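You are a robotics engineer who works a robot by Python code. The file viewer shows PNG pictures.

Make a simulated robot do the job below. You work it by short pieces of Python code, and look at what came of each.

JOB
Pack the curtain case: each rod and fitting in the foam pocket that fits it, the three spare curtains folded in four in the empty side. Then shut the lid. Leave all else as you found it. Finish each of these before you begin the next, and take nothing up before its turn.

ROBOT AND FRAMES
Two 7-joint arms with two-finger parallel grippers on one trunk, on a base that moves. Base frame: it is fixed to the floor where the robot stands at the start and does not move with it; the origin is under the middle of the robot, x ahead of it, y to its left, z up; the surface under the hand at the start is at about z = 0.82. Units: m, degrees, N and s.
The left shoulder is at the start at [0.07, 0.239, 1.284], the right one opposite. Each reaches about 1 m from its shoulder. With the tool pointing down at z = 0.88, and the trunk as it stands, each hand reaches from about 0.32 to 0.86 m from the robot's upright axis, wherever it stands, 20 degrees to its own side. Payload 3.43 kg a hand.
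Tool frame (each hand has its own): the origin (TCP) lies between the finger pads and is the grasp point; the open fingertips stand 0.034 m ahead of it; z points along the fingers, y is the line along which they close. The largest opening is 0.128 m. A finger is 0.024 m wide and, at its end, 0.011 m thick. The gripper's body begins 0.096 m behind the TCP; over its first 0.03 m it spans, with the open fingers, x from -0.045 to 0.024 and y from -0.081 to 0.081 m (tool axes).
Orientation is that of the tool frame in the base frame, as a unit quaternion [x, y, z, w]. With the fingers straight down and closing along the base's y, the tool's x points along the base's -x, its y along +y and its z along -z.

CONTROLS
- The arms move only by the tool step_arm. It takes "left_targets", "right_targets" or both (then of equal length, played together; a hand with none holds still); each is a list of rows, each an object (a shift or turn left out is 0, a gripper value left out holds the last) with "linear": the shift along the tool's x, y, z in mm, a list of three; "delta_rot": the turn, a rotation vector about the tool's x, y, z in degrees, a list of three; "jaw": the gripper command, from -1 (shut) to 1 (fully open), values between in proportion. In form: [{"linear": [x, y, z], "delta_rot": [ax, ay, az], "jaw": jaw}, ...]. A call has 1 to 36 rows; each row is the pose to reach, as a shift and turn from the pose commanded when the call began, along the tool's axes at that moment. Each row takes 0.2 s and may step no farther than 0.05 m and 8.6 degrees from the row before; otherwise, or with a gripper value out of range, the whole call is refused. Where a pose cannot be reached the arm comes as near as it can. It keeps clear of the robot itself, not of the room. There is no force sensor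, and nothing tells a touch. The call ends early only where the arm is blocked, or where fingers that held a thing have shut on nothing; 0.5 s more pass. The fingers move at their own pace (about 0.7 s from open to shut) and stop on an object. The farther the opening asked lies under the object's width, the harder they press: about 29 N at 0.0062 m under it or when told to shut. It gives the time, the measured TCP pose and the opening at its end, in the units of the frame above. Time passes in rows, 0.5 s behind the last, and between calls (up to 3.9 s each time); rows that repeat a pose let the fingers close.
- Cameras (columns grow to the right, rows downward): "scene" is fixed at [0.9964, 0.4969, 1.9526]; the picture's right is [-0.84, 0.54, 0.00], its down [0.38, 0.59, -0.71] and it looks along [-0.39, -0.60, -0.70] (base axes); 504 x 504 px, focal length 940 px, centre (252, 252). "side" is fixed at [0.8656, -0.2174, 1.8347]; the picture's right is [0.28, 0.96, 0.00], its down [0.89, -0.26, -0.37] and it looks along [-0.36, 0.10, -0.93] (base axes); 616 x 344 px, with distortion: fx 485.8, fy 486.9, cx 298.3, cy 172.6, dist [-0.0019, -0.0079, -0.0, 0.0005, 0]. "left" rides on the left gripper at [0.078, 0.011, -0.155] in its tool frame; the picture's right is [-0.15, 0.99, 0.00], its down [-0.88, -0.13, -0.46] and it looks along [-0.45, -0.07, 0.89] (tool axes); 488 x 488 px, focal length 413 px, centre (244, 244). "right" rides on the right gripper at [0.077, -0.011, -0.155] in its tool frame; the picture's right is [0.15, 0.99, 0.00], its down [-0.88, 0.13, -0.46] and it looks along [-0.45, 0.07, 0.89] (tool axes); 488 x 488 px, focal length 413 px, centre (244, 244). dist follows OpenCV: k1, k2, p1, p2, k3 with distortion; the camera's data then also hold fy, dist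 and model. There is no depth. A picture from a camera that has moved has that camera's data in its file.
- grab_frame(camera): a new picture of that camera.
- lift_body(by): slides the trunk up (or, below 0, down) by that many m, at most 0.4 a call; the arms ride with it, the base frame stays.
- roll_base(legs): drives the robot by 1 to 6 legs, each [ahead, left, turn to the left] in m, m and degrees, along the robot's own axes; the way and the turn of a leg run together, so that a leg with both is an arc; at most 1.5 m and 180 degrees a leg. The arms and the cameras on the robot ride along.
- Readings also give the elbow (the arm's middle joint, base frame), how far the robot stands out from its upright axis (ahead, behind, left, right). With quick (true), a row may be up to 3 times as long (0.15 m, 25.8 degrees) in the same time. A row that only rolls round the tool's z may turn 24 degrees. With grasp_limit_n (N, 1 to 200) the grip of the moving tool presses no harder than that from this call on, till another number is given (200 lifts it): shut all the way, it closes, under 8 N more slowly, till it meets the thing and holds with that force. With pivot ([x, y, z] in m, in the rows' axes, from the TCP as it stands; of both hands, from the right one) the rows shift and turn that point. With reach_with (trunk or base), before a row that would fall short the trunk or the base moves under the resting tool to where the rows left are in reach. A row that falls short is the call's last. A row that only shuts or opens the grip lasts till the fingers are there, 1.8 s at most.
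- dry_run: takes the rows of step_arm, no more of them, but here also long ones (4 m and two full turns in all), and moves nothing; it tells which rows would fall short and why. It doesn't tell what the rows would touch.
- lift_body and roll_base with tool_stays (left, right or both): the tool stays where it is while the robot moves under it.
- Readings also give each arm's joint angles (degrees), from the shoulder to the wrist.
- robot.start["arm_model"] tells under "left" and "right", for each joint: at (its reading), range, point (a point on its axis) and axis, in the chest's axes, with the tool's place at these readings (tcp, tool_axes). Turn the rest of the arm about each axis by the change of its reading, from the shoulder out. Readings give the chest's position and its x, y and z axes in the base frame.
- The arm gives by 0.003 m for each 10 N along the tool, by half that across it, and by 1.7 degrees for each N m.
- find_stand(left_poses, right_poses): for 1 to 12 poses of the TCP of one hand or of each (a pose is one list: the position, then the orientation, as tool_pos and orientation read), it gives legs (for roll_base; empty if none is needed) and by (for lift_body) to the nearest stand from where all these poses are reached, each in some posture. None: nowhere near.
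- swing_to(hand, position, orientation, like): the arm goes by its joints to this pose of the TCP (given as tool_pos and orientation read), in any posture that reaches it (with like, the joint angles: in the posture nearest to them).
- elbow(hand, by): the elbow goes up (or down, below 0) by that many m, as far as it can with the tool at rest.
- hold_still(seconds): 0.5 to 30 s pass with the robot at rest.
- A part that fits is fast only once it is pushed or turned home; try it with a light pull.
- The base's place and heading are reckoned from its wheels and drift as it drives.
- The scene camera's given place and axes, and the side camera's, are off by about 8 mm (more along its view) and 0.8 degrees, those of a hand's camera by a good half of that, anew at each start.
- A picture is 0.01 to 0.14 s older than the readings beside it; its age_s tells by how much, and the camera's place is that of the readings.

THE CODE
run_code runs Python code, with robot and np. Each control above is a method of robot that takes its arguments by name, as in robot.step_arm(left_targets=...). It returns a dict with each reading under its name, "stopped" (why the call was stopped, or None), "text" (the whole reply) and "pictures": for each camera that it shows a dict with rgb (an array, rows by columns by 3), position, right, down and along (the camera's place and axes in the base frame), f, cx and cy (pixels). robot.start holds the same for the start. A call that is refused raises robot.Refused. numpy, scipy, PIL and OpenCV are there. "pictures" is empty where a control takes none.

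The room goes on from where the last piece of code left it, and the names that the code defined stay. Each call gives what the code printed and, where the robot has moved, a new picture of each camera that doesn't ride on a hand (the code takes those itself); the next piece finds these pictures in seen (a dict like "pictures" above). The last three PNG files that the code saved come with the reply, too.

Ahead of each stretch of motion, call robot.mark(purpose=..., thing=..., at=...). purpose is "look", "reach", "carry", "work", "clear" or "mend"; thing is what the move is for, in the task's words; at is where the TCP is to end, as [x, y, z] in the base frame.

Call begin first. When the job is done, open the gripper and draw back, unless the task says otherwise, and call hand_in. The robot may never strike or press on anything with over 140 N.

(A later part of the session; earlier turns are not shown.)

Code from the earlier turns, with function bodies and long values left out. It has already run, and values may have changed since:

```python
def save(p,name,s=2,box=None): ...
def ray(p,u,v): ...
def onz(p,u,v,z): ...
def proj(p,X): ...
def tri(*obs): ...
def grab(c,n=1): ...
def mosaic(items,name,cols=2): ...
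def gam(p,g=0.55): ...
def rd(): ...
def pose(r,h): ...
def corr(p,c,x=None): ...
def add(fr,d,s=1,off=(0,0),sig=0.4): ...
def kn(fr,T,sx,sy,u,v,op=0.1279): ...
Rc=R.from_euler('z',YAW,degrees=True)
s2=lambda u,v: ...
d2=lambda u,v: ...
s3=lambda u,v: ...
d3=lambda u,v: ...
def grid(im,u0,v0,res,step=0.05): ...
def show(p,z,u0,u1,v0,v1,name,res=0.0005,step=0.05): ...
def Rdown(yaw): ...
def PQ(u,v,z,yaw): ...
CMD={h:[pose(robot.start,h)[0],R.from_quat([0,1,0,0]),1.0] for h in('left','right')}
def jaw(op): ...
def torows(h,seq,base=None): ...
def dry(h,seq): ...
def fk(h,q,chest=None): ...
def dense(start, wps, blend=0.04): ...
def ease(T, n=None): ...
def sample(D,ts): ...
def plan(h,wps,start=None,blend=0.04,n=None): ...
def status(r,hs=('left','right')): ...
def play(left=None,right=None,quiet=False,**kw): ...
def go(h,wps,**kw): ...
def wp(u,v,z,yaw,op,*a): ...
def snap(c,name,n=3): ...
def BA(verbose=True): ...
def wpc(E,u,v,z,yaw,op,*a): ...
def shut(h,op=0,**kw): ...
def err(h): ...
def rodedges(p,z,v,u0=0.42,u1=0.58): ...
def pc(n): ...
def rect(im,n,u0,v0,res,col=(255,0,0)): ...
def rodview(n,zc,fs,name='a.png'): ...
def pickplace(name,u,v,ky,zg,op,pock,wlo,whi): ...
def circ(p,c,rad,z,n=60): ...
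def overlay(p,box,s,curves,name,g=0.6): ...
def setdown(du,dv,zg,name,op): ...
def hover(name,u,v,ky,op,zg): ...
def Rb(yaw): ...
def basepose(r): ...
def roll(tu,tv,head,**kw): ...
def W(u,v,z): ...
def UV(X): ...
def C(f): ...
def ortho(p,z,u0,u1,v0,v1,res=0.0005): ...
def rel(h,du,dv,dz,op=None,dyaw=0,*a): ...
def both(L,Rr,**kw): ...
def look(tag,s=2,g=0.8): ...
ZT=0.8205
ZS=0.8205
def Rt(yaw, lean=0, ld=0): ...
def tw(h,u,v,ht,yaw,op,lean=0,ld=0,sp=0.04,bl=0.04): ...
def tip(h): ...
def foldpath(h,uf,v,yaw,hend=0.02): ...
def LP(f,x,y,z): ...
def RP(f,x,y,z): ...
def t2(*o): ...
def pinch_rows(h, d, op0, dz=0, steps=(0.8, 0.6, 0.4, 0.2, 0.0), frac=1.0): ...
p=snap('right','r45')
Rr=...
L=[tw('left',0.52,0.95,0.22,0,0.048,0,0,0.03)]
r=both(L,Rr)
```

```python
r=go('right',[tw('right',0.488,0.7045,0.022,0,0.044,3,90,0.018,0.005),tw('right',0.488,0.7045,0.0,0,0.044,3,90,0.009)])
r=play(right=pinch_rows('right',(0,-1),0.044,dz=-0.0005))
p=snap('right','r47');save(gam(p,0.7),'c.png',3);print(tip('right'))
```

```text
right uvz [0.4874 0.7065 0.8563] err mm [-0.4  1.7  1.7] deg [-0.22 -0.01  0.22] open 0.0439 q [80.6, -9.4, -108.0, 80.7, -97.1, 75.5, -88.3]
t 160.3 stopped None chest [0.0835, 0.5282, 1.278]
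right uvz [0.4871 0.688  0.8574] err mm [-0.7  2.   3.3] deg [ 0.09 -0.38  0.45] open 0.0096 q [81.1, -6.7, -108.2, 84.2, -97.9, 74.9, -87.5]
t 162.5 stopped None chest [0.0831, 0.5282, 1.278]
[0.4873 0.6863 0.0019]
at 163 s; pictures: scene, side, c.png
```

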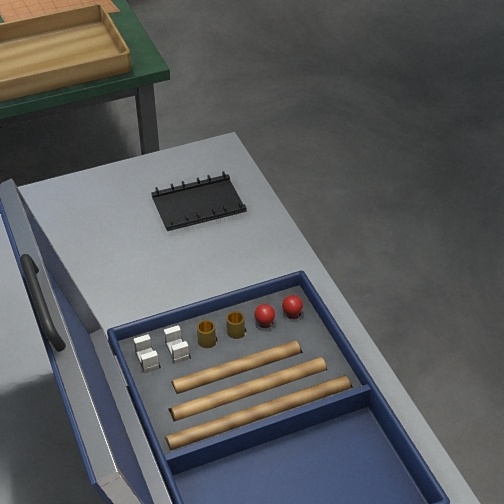

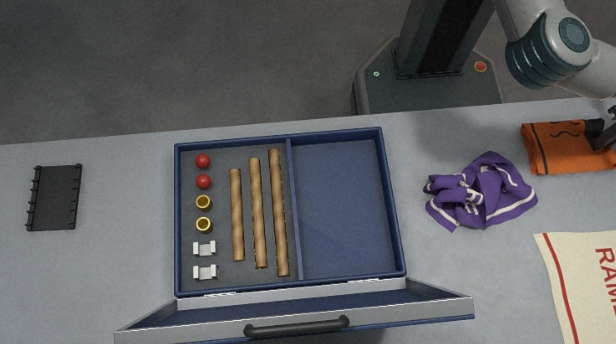

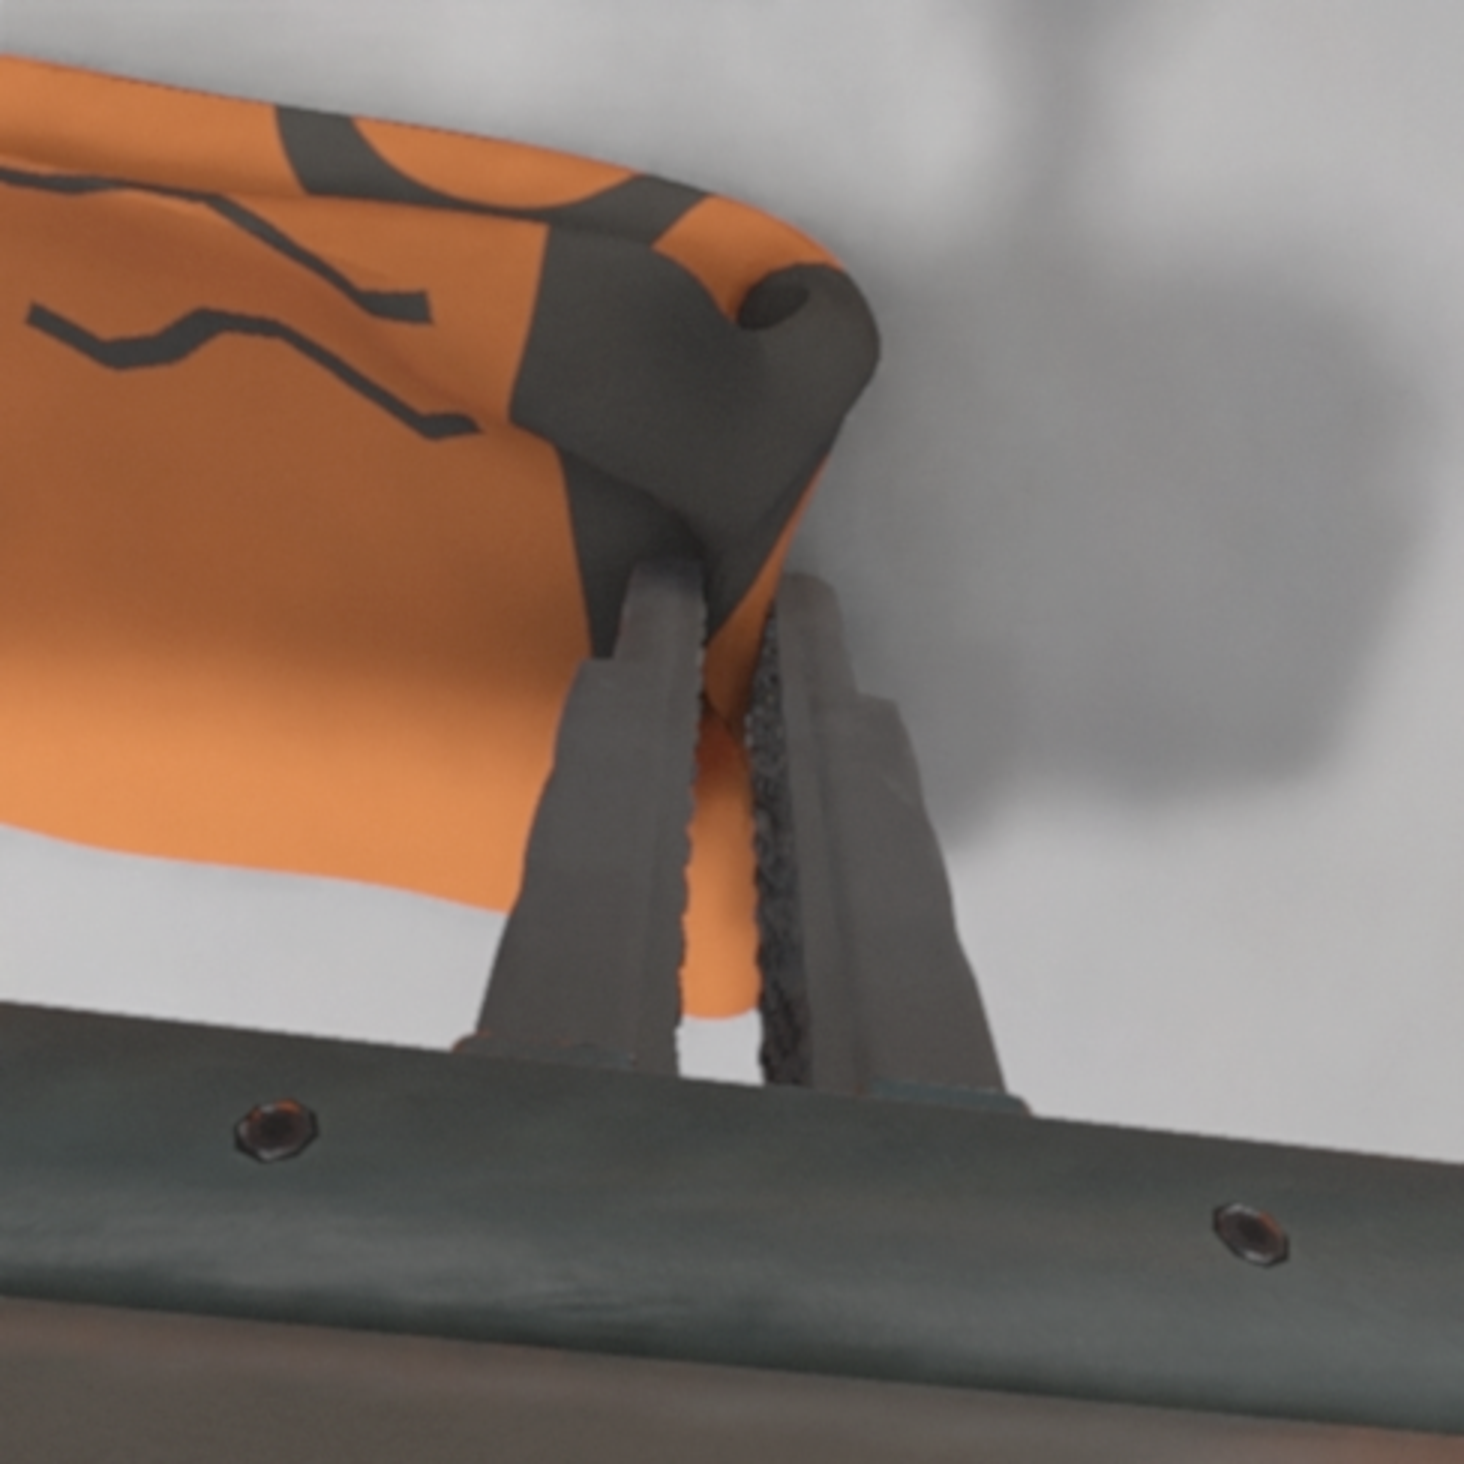

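```python
robot.mark(purpose='carry',thing='folded orange curtain',at=list(map(float,W(0.64,0.07,0.885))))
r=go('right',[tw('right',0.487,0.678,0.05,0,0,2,90,0.02),tw('right',0.487,0.635,0.14,0,0,0,0,0.025),tw('right',0.485,0.57,0.215,-5,0,0,0,0.025),tw('right',0.47,0.47,0.27,-25,0,0,0,0.025)])
a,b=look('48')
save(C('s48'),'b.png',4,(366,0,616,240))
```

```text
right uvz [0.469  0.4704 1.126 ] err mm [-0.7  2.   1.4] deg [-0.14 -0.44  0.15] open 0.0034 q [105.1, 26.7, -94.1, 118.6, -77.5, 86.0, -64.9]
t 166.6 stopped None chest [0.0833, 0.5268, 1.2786]
at 169 s; pictures: scene, side, a.png, b.png
```

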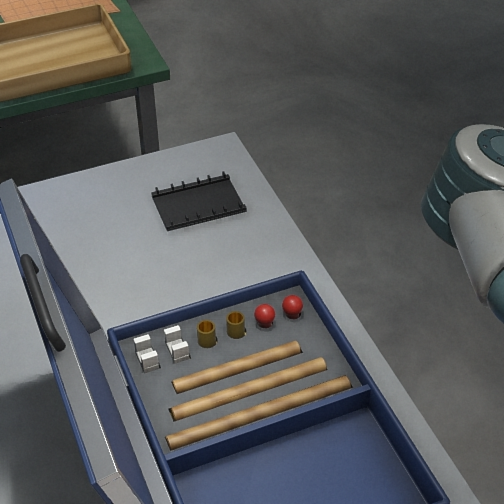

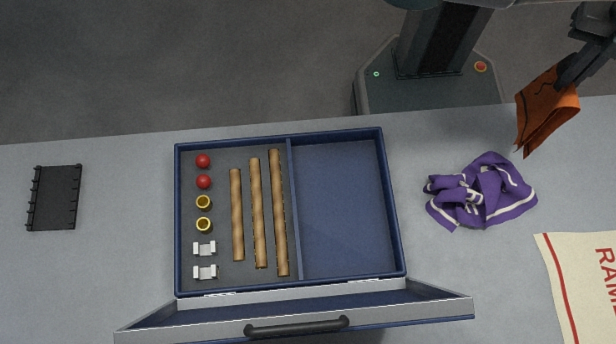

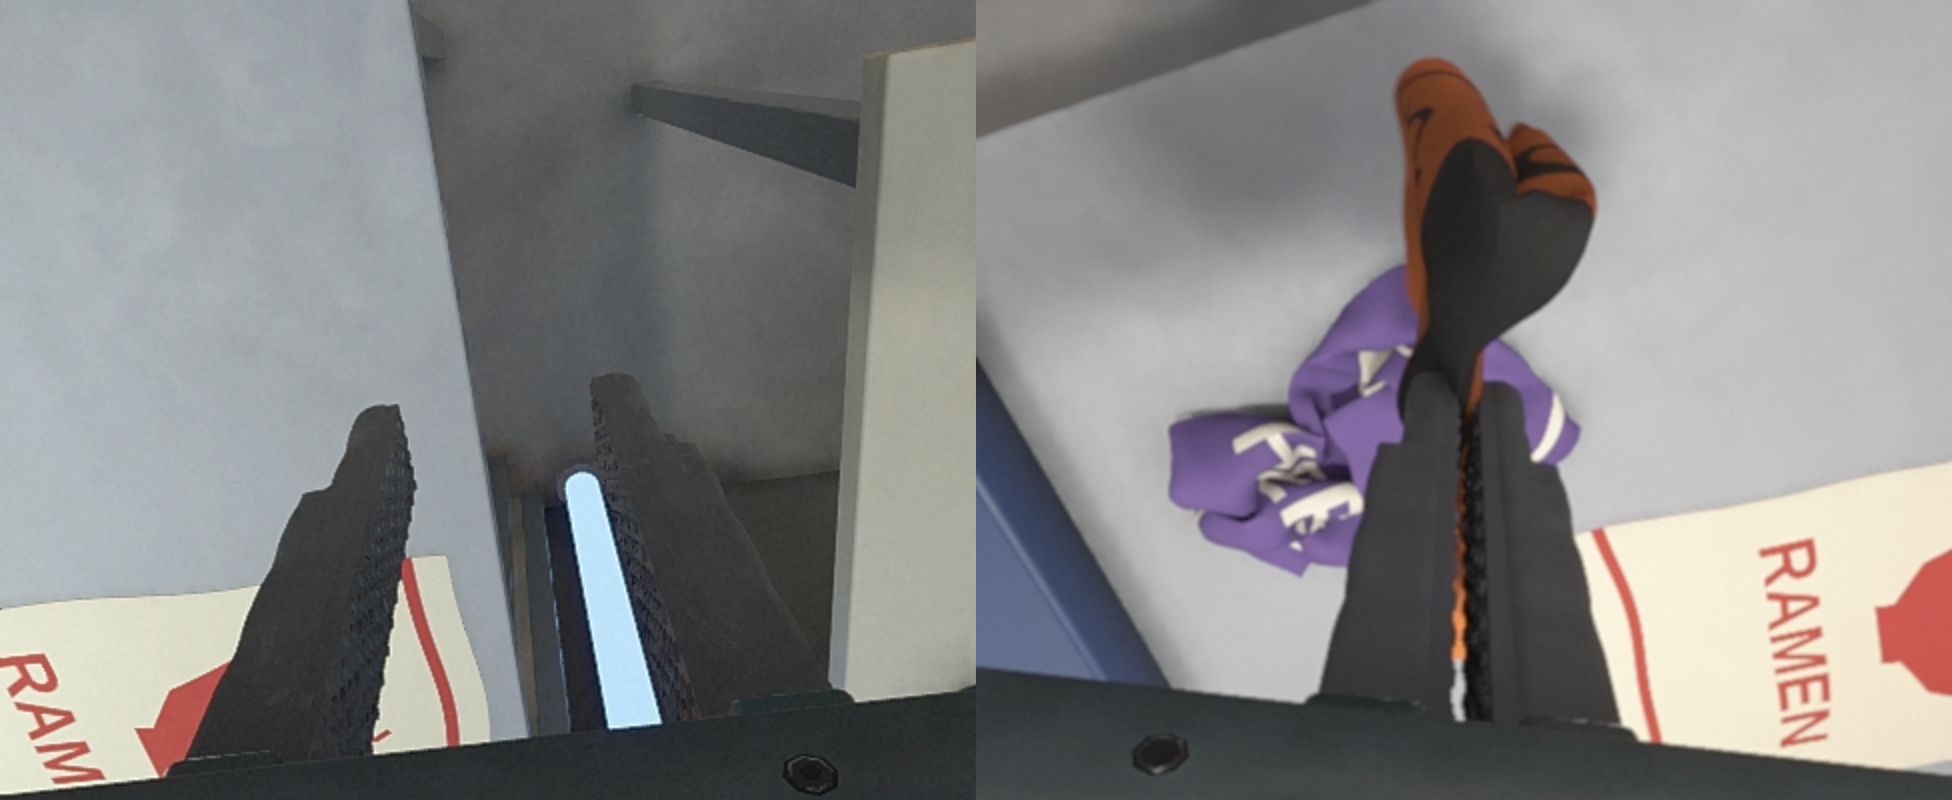

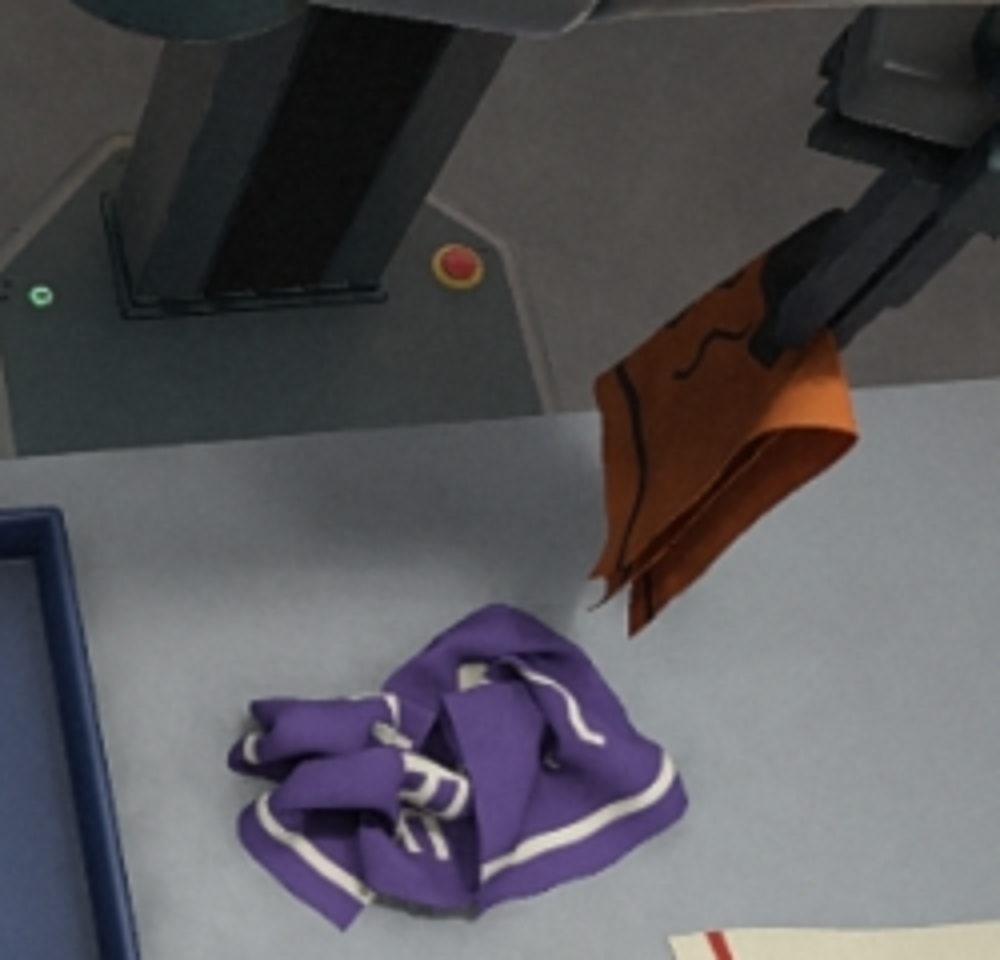

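```python
r=go('right',[tw('right',0.445,0.22,0.275,-68,0,0,0,0.035),tw('right',0.44,0.07,0.255,-90,0,0,0,0.025)])
a,b=look('49');snap('scene','c49')
mosaic([(gam(C('s49'),0.8),(270,30,470,230),5),(gam(C('c49'),0.8),(304,304,504,504),5)],'b.png')
```

```text
right uvz [0.4401 0.0708 1.1111] err mm [0.4 2.1 1.5] deg [ 0.16 -0.01  0.08] open 0.0034 q [109.8, 78.7, -101.0, 118.3, -82.6, 95.4, -51.3]
t 173.0 stopped None chest [0.0819, 0.5251, 1.2782]
at 174 s; pictures: scene, side, a.png, b.png
```

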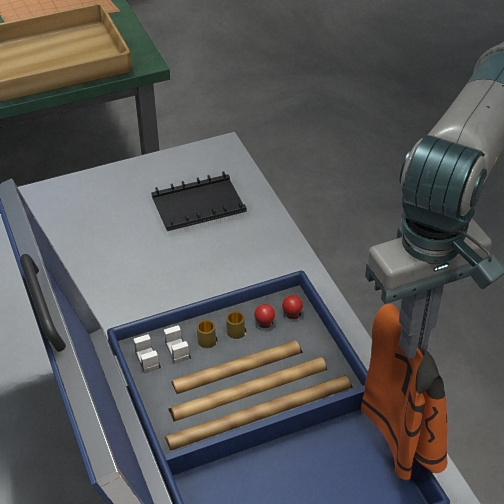

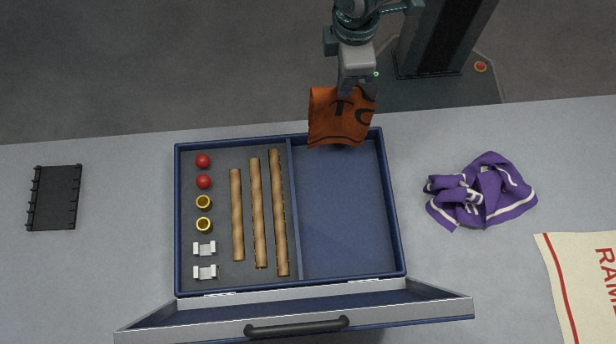

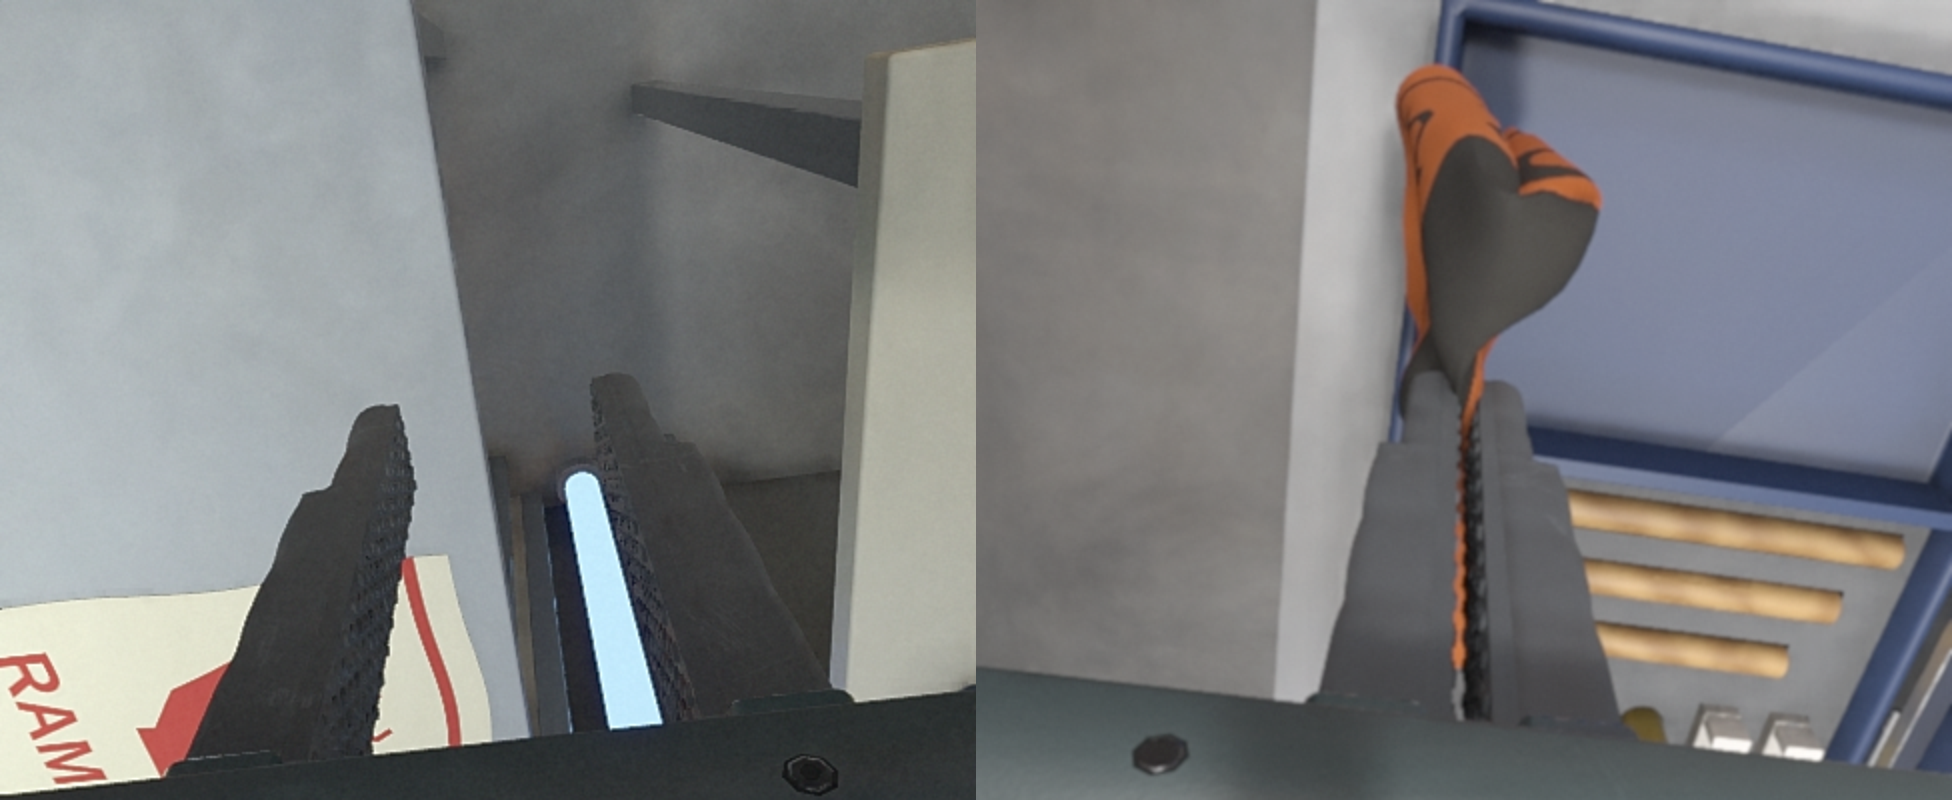

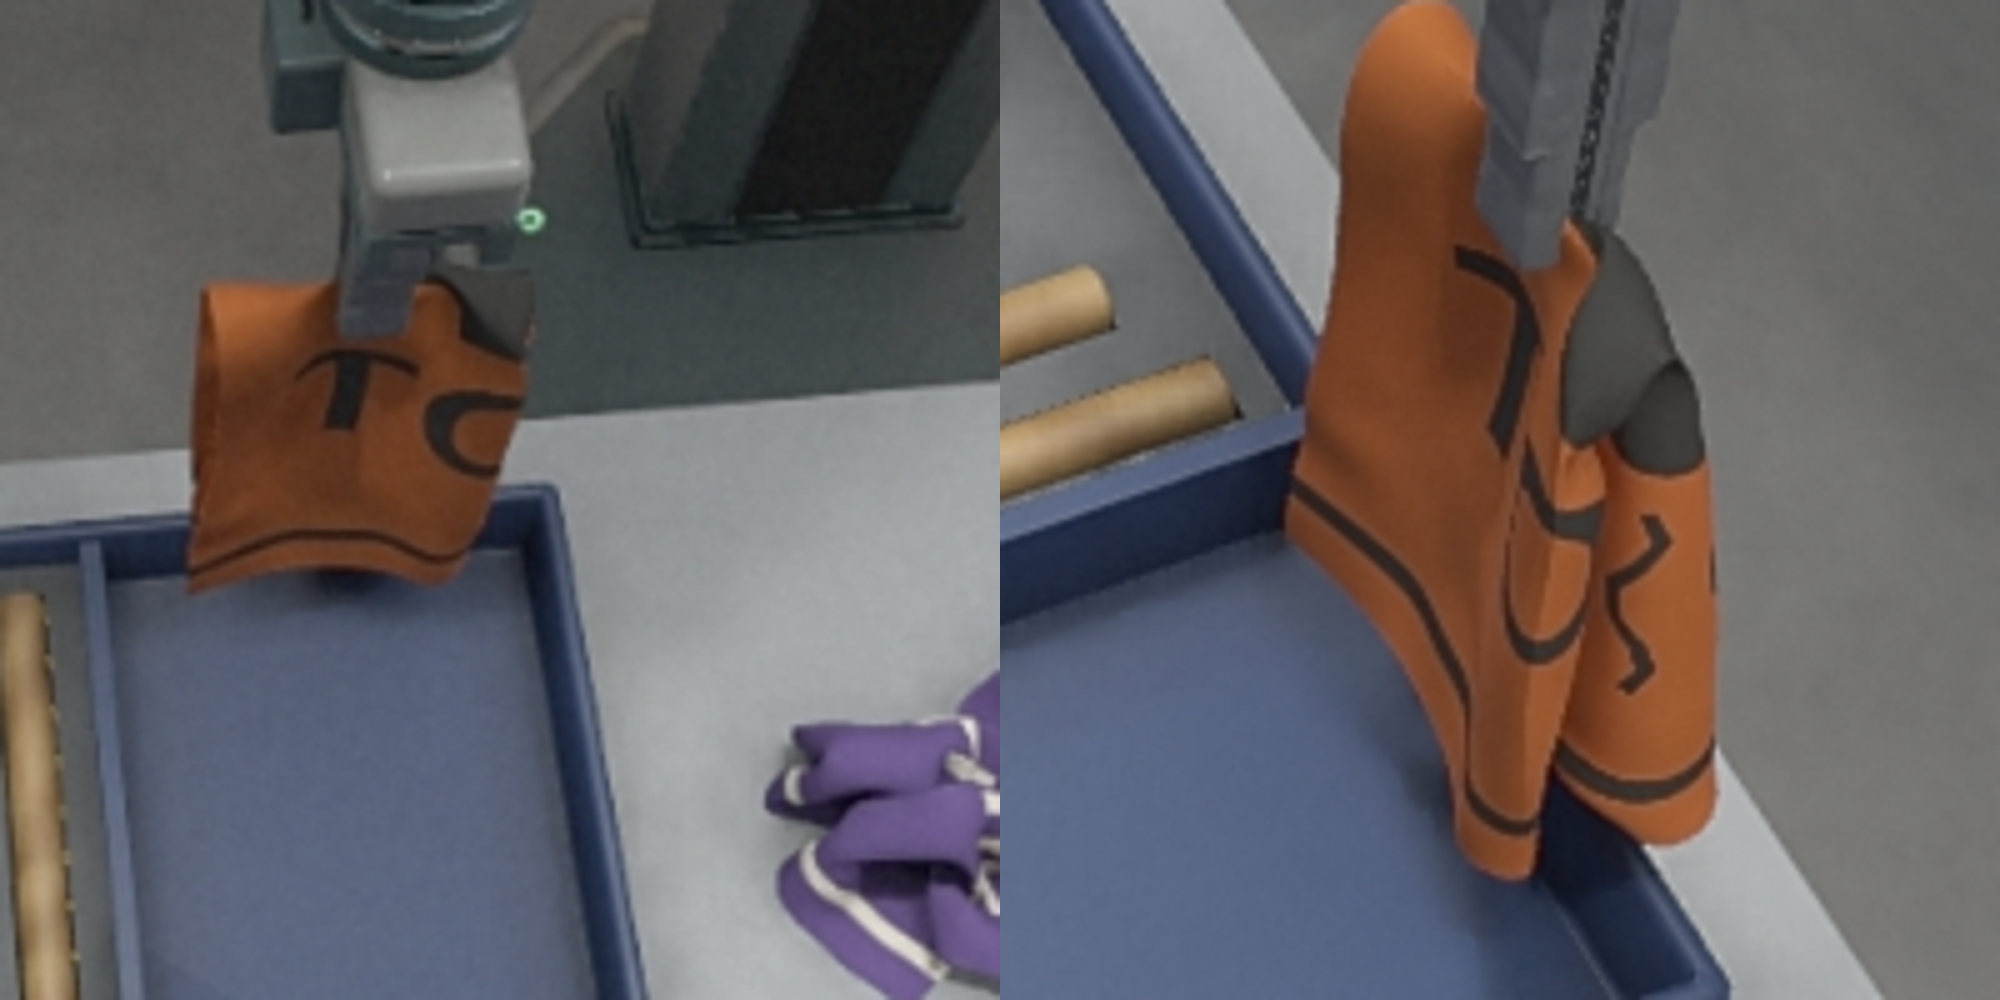

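```python
def ts(a,b,fs='s49',fc='c49'):
    X,e=tri((C(fs),270+a[0]/5,30+a[1]/5),(C(fc),304+(b[0]-1000)/5,304+b[1]/5));return UV(X)-[0,0,ZS],e
print(ts((188,595),(1285,538)),ts((440,587),(1500,880)),ts((192,572),(1293,487)),tip('right'))
X=ts((440,587),(1500,880))[0]
print('top half',UV(onz(C('c49'),304+670/5,304+845/5,ZS+X[2])))
print('floor/divider',RP('r49',1530,428,0.826),RP('r49',1930,483,0.826),'rim',RP('r49',1465,8,0.873),RP('r49',1950,112,0.873))
```

```text
(array([0.4621, 0.0072, 0.0589]), [0.0008, 0.0008]) (array([0.4578, 0.1193, 0.0432]), [0.0027, 0.0027]) (array([0.4625, 0.0083, 0.084 ]), [0.0006, 0.0006]) [0.4401 0.0709 0.2556]
top half [0.4077 0.1267 0.8637]
floor/divider [ 0.4953 -0.0314  0.826 ] [ 0.7391 -0.0311  0.826 ] rim [0.4271 0.1695 0.873 ] [0.6418 0.1618 0.873 ]
at 174 s; pictures: none, as the robot has not moved
```

```python
r=go('right',[tw('right',0.458,0.072,0.218,-90,0,0,0,0.018,0.015),tw('right',0.478,0.072,0.197,-90,0,0,0,0.018,0.015),tw('right',0.535,0.072,0.186,-90,0,0,0,0.022),tw('right',0.60,0.072,0.142,-90,0,0,0,0.02)])
a,b=look('50');snap('scene','c50')
mosaic([(gam(C('s50'),0.8),(250,80,450,280),5),(gam(C('c50'),0.8),(234,304,434,504),5)],'b.png')
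```

```text
right uvz [0.6008 0.073  0.9988] err mm [1.2 2.2 2.2] deg [-0.19 -0.31  0.17] open 0.0034 q [95.8, 59.7, -105.0, 89.6, -87.3, 79.6, -61.7]
t 177.2 stopped None chest [0.0828, 0.5251, 1.2779]
at 177 s; pictures: scene, side, a.png, b.png
```

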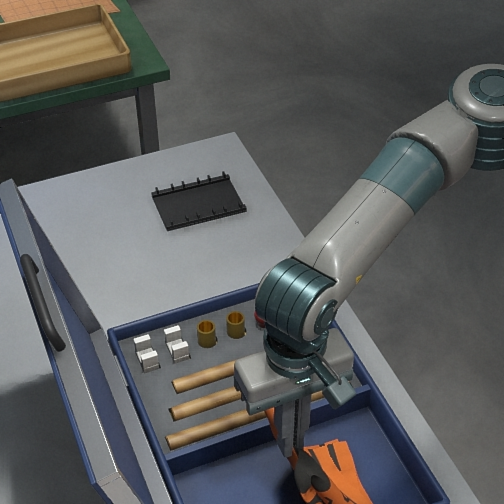

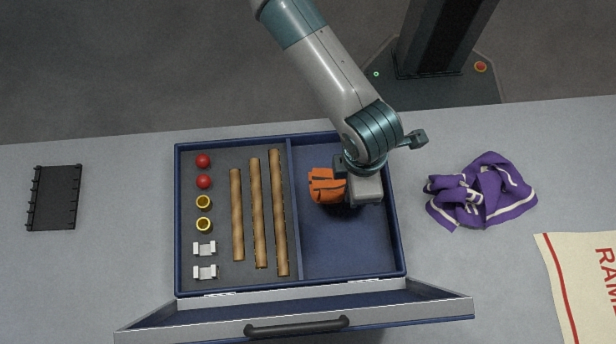

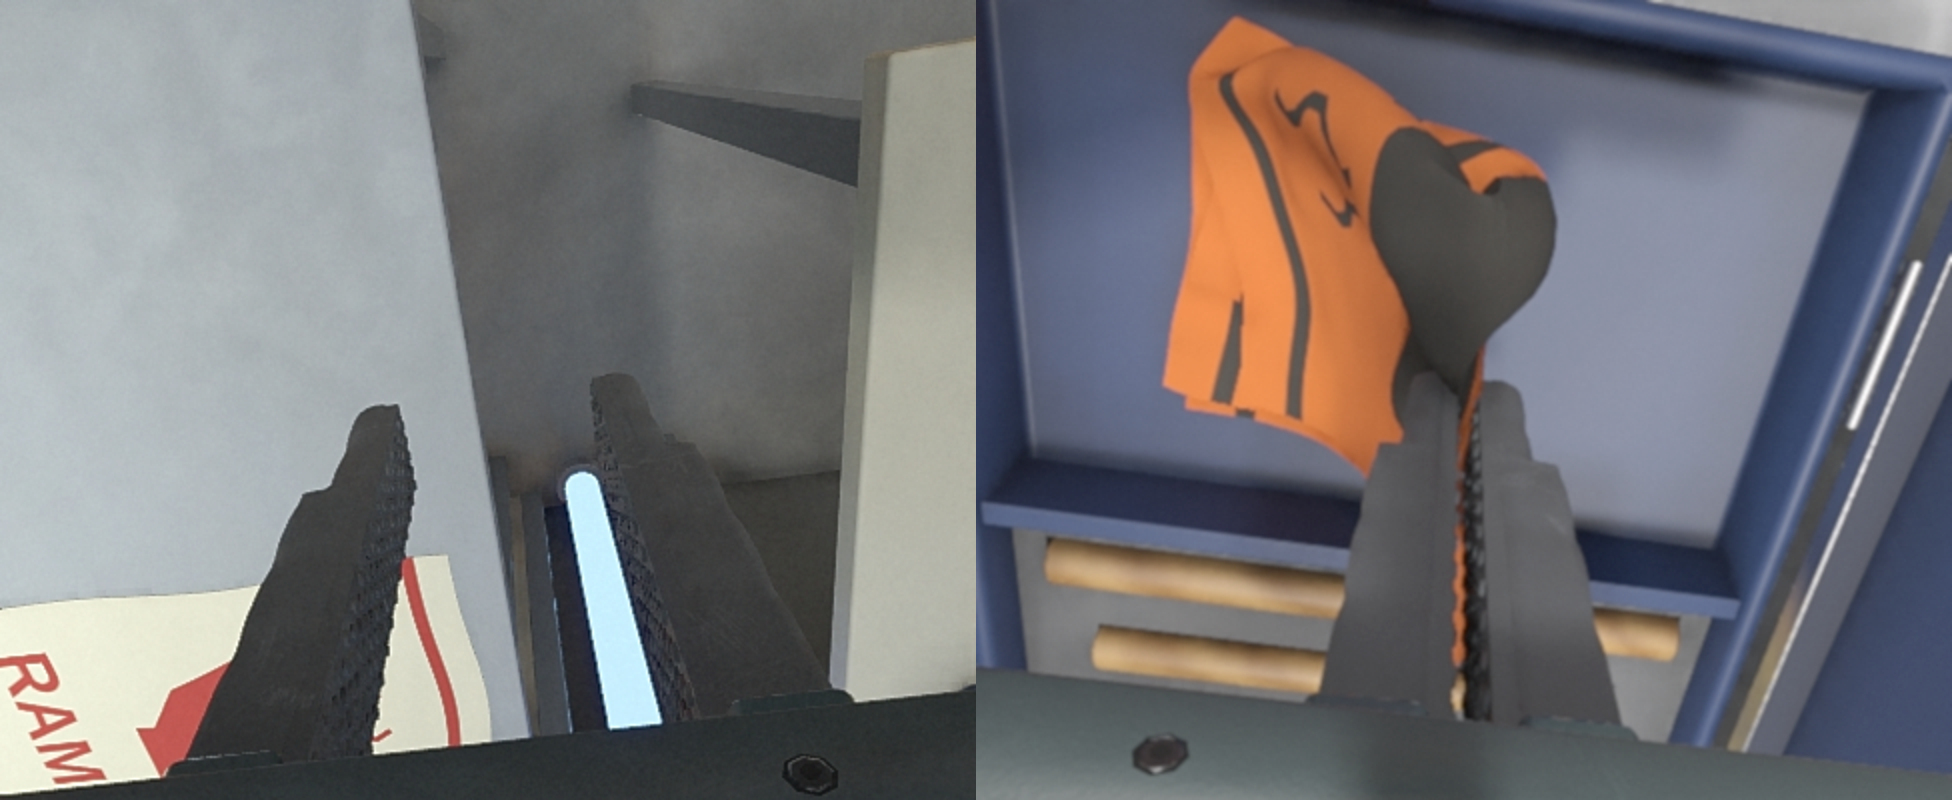

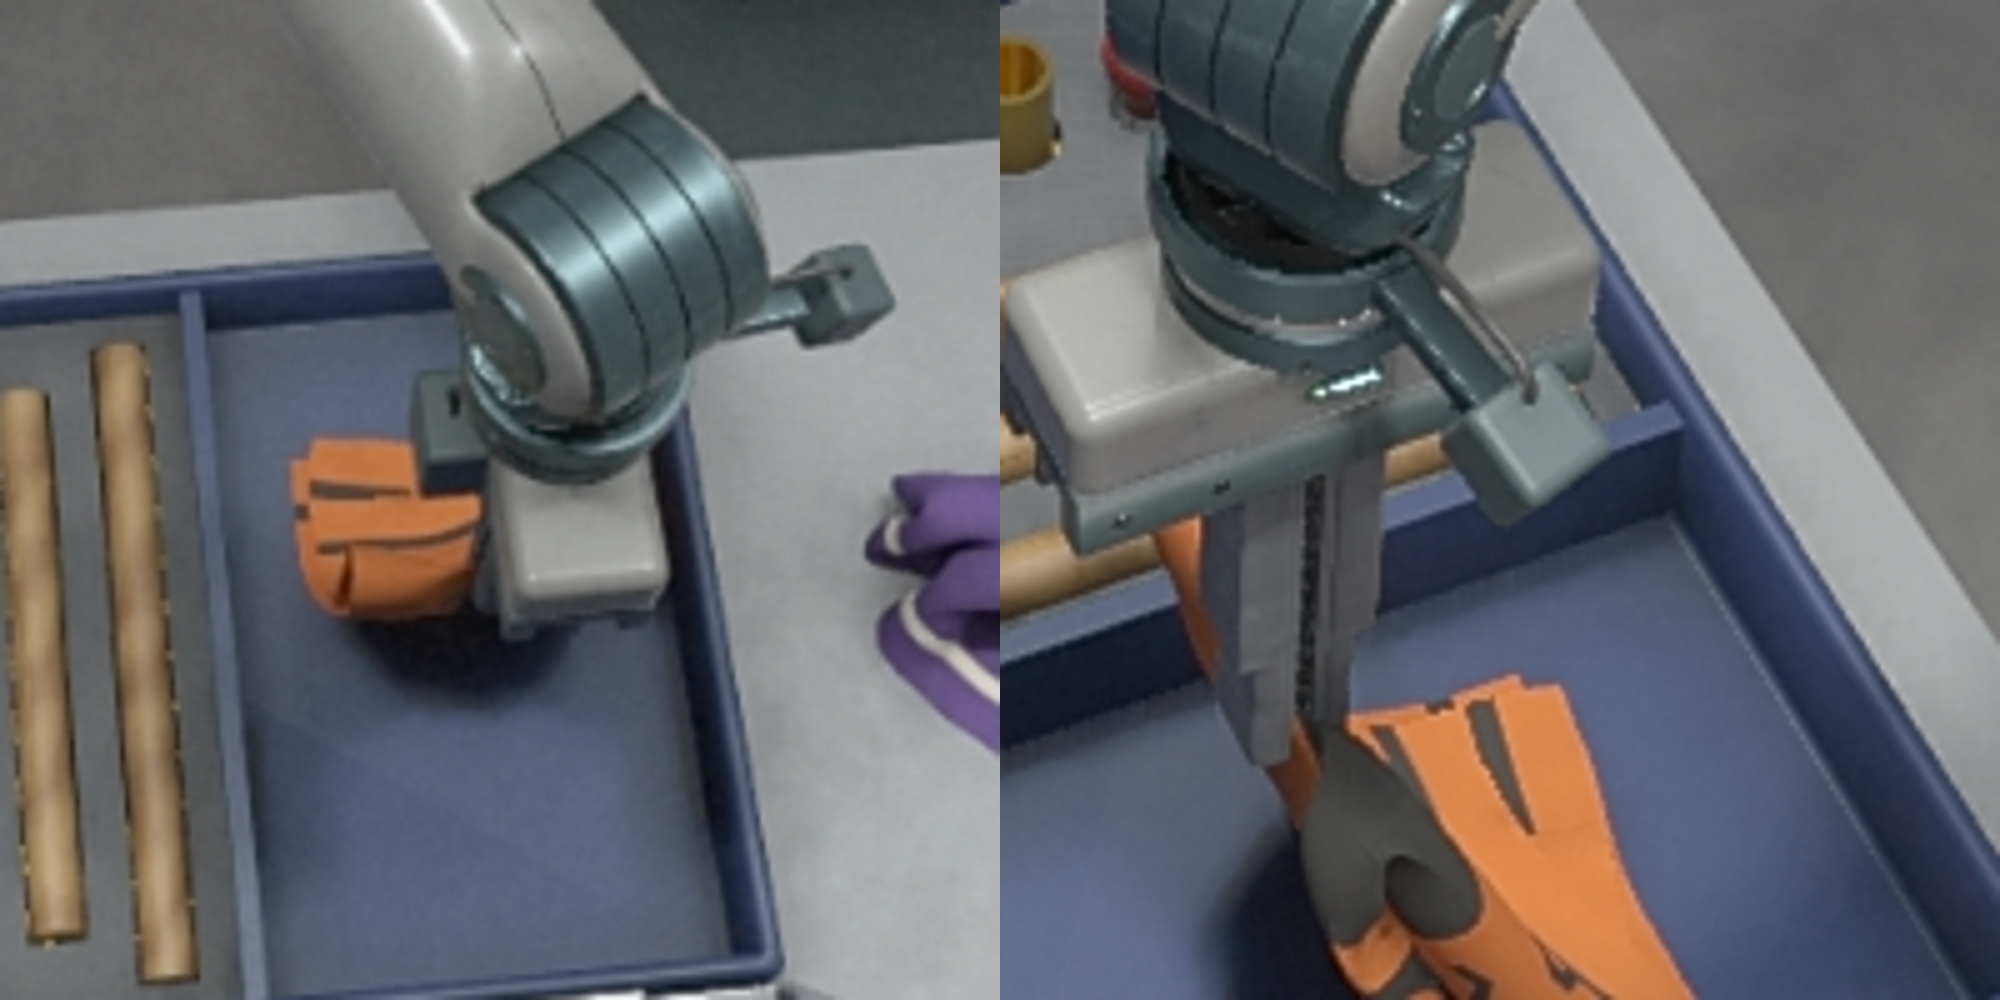

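```python
print(RP('r50',1165,385,0.826),RP('r50',1240,16,0.826),RP('r50',1240,400,0.829),'floor corners',RP('r50',1031,455,0.826),RP('r50',1716,546,0.826),RP('r50',1870,92,0.826))
r=go('right',[tw('right',0.655,0.073,0.08,-90,0,0,0,0.02),tw('right',0.686,0.074,0.022,-90,0,0,0,0.015)])
a,b=look('51');snap('scene','c51');print(tip('right'))
mosaic([(gam(C('s51'),0.8),(250,100,450,300),5),(gam(C('c51'),0.8),(194,304,394,504),5)],'b.png')
```

```text
[0.4842 0.013  0.826 ] [0.5121 0.154  0.826 ] [0.5163 0.0121 0.829 ] floor corners [ 0.4254 -0.0289  0.826 ] [ 0.7374 -0.0298  0.826 ] [0.737  0.1639 0.826 ]
right uvz [0.6867 0.0751 0.8789] err mm [1.1 2.3 2.3] deg [-0.18 -0.15  0.17] open 0.0034 q [83.4, 44.9, -106.0, 62.4, -84.7, 69.2, -73.6]
t 179.7 stopped None chest [0.0832, 0.5253, 1.2783]
[0.6868 0.075  0.0234]
at 180 s; pictures: scene, side, a.png, b.png
```

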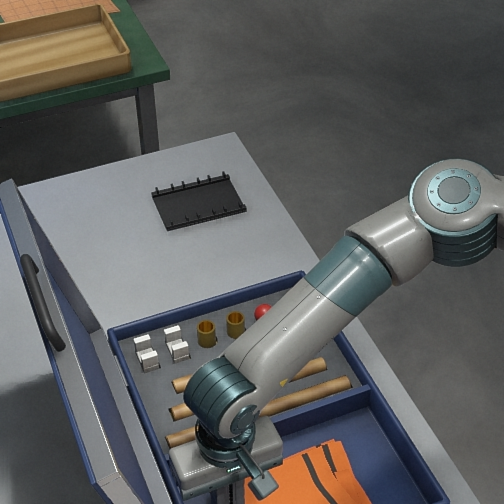

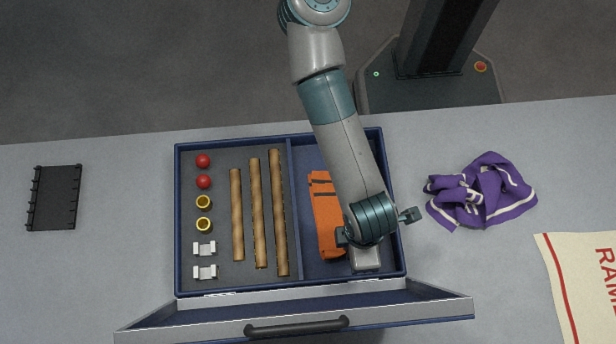

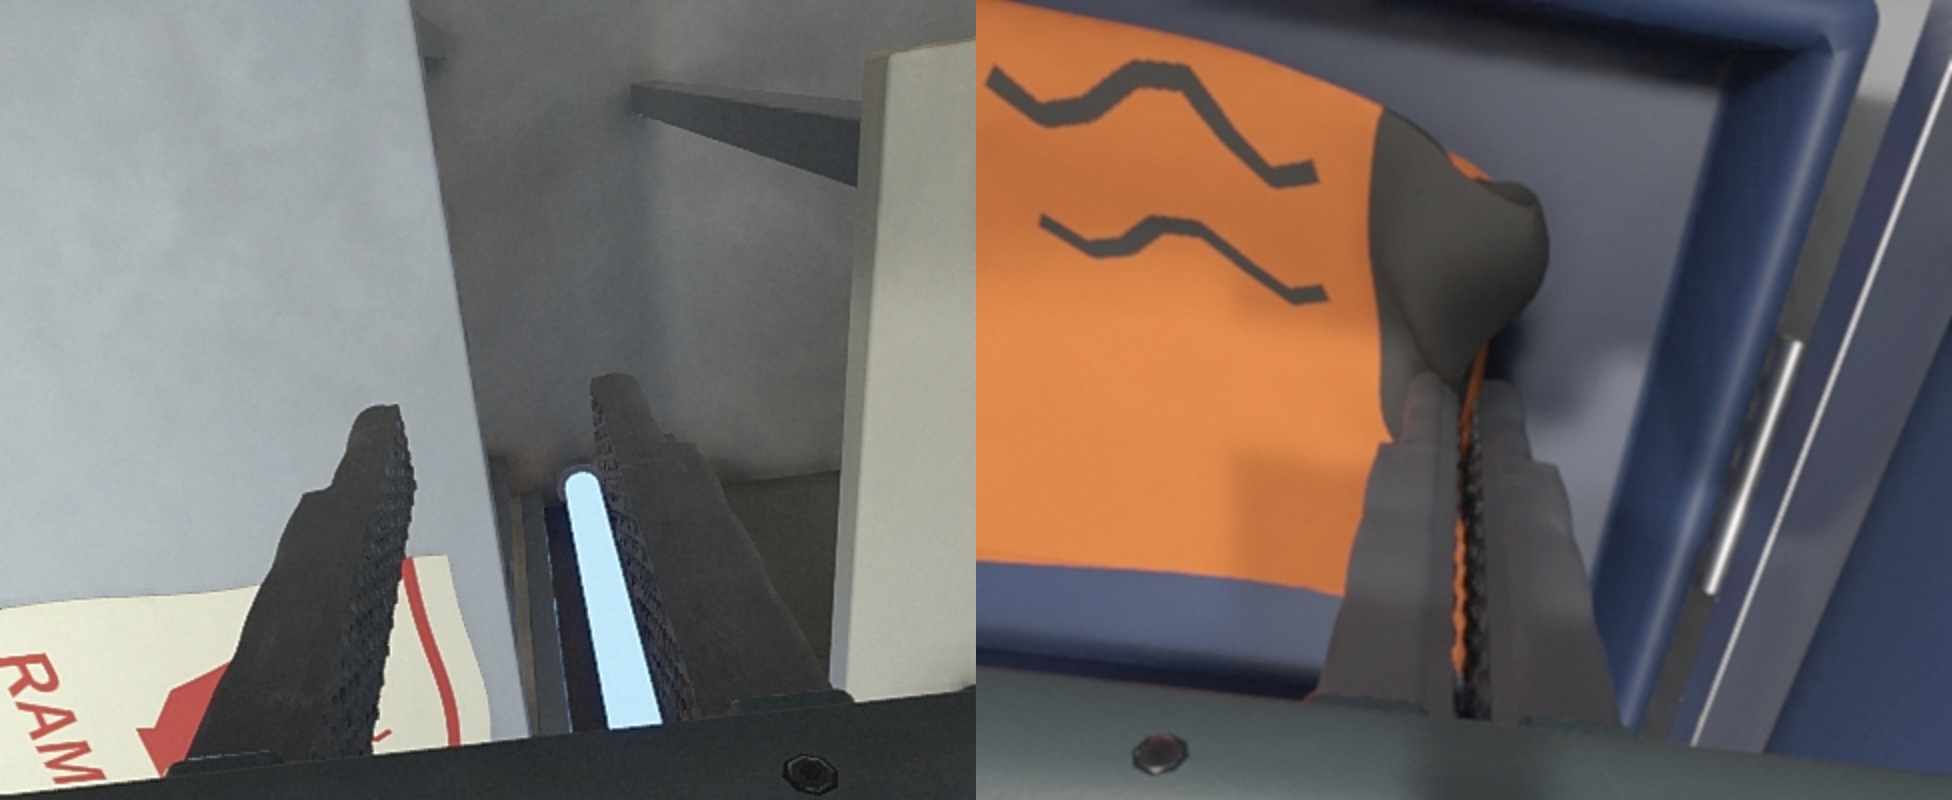

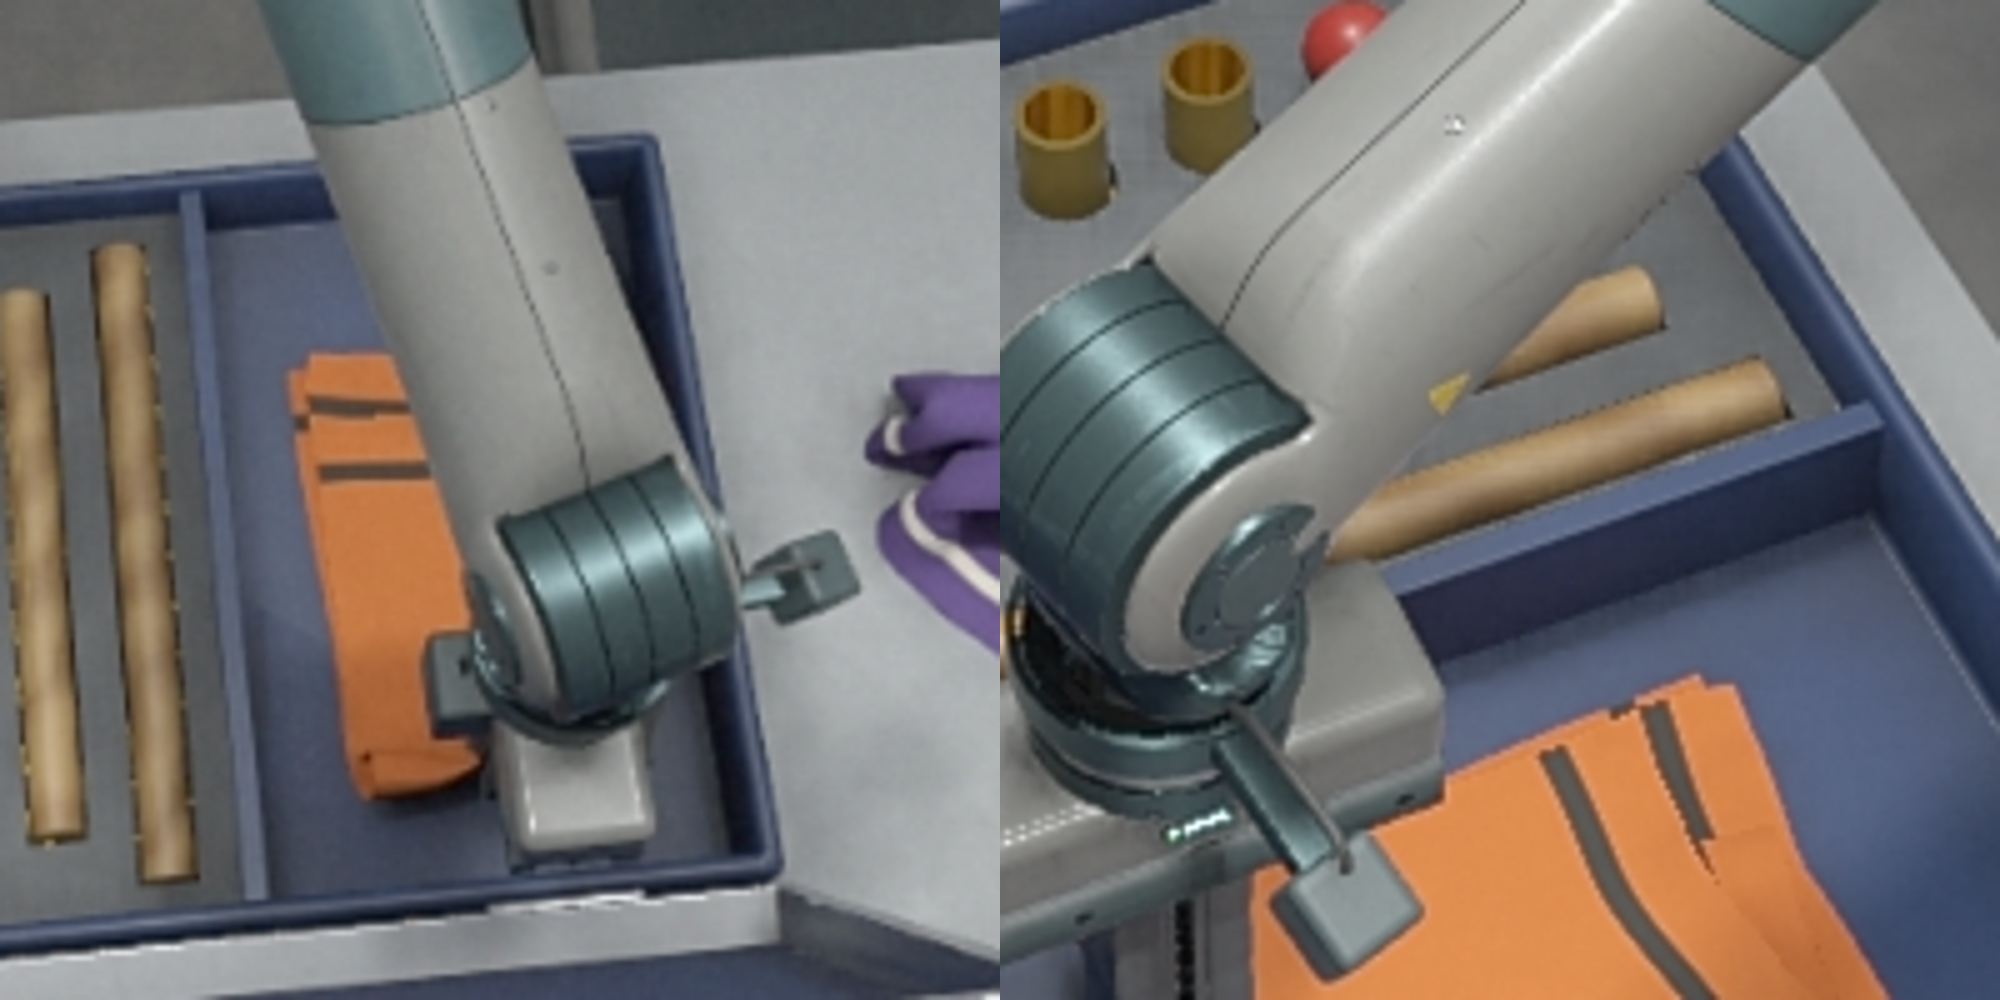

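```python
robot.mark(purpose='clear',thing='folded orange curtain',at=list(map(float,W(0.64,0.07,0.95))))
r=play(right=[rel('right',0,0,0.0,0.02),rel('right',0,0.0,0.002,0.042),rel('right',0,0.0,0.006,0.042)])
r=go('right',[tw('right',0.684,0.074,0.06,-90,0.042,0,0,0.022),tw('right',0.62,0.074,0.13,-90,0.042,0,0,0.03)])
a,b=look('52');snap('scene','c52');print(tip('right'))
mosaic([(gam(C('s52'),0.8),(250,100,450,300),5),(gam(C('c52'),0.8),(194,304,394,504),5)],'b.png')
show(C('r52'),0.832,0.42,0.75,-0.04,0.18,'c.png',0.00025,0.02)
```

```text
right uvz [0.6872 0.0754 0.8852] err mm [1.6 2.5 2.6] deg [-0.09 -0.07  0.17] open 0.0424 q [84.0, 45.0, -105.9, 62.7, -84.7, 69.8, -73.5]
t 185.6 stopped None chest [0.0832, 0.5254, 1.2783]
right uvz [0.6206 0.0751 0.9871] err mm [1.  2.3 2.5] deg [-0.19 -0.31  0.17] open 0.0424 q [94.2, 56.9, -104.9, 85.1, -87.0, 78.5, -63.4]
t 187.3 stopped None chest [0.0826, 0.5252, 1.2783]
[0.6208 0.075  0.1316]
at 187 s; pictures: scene, side, a.png, b.png, c.png
```

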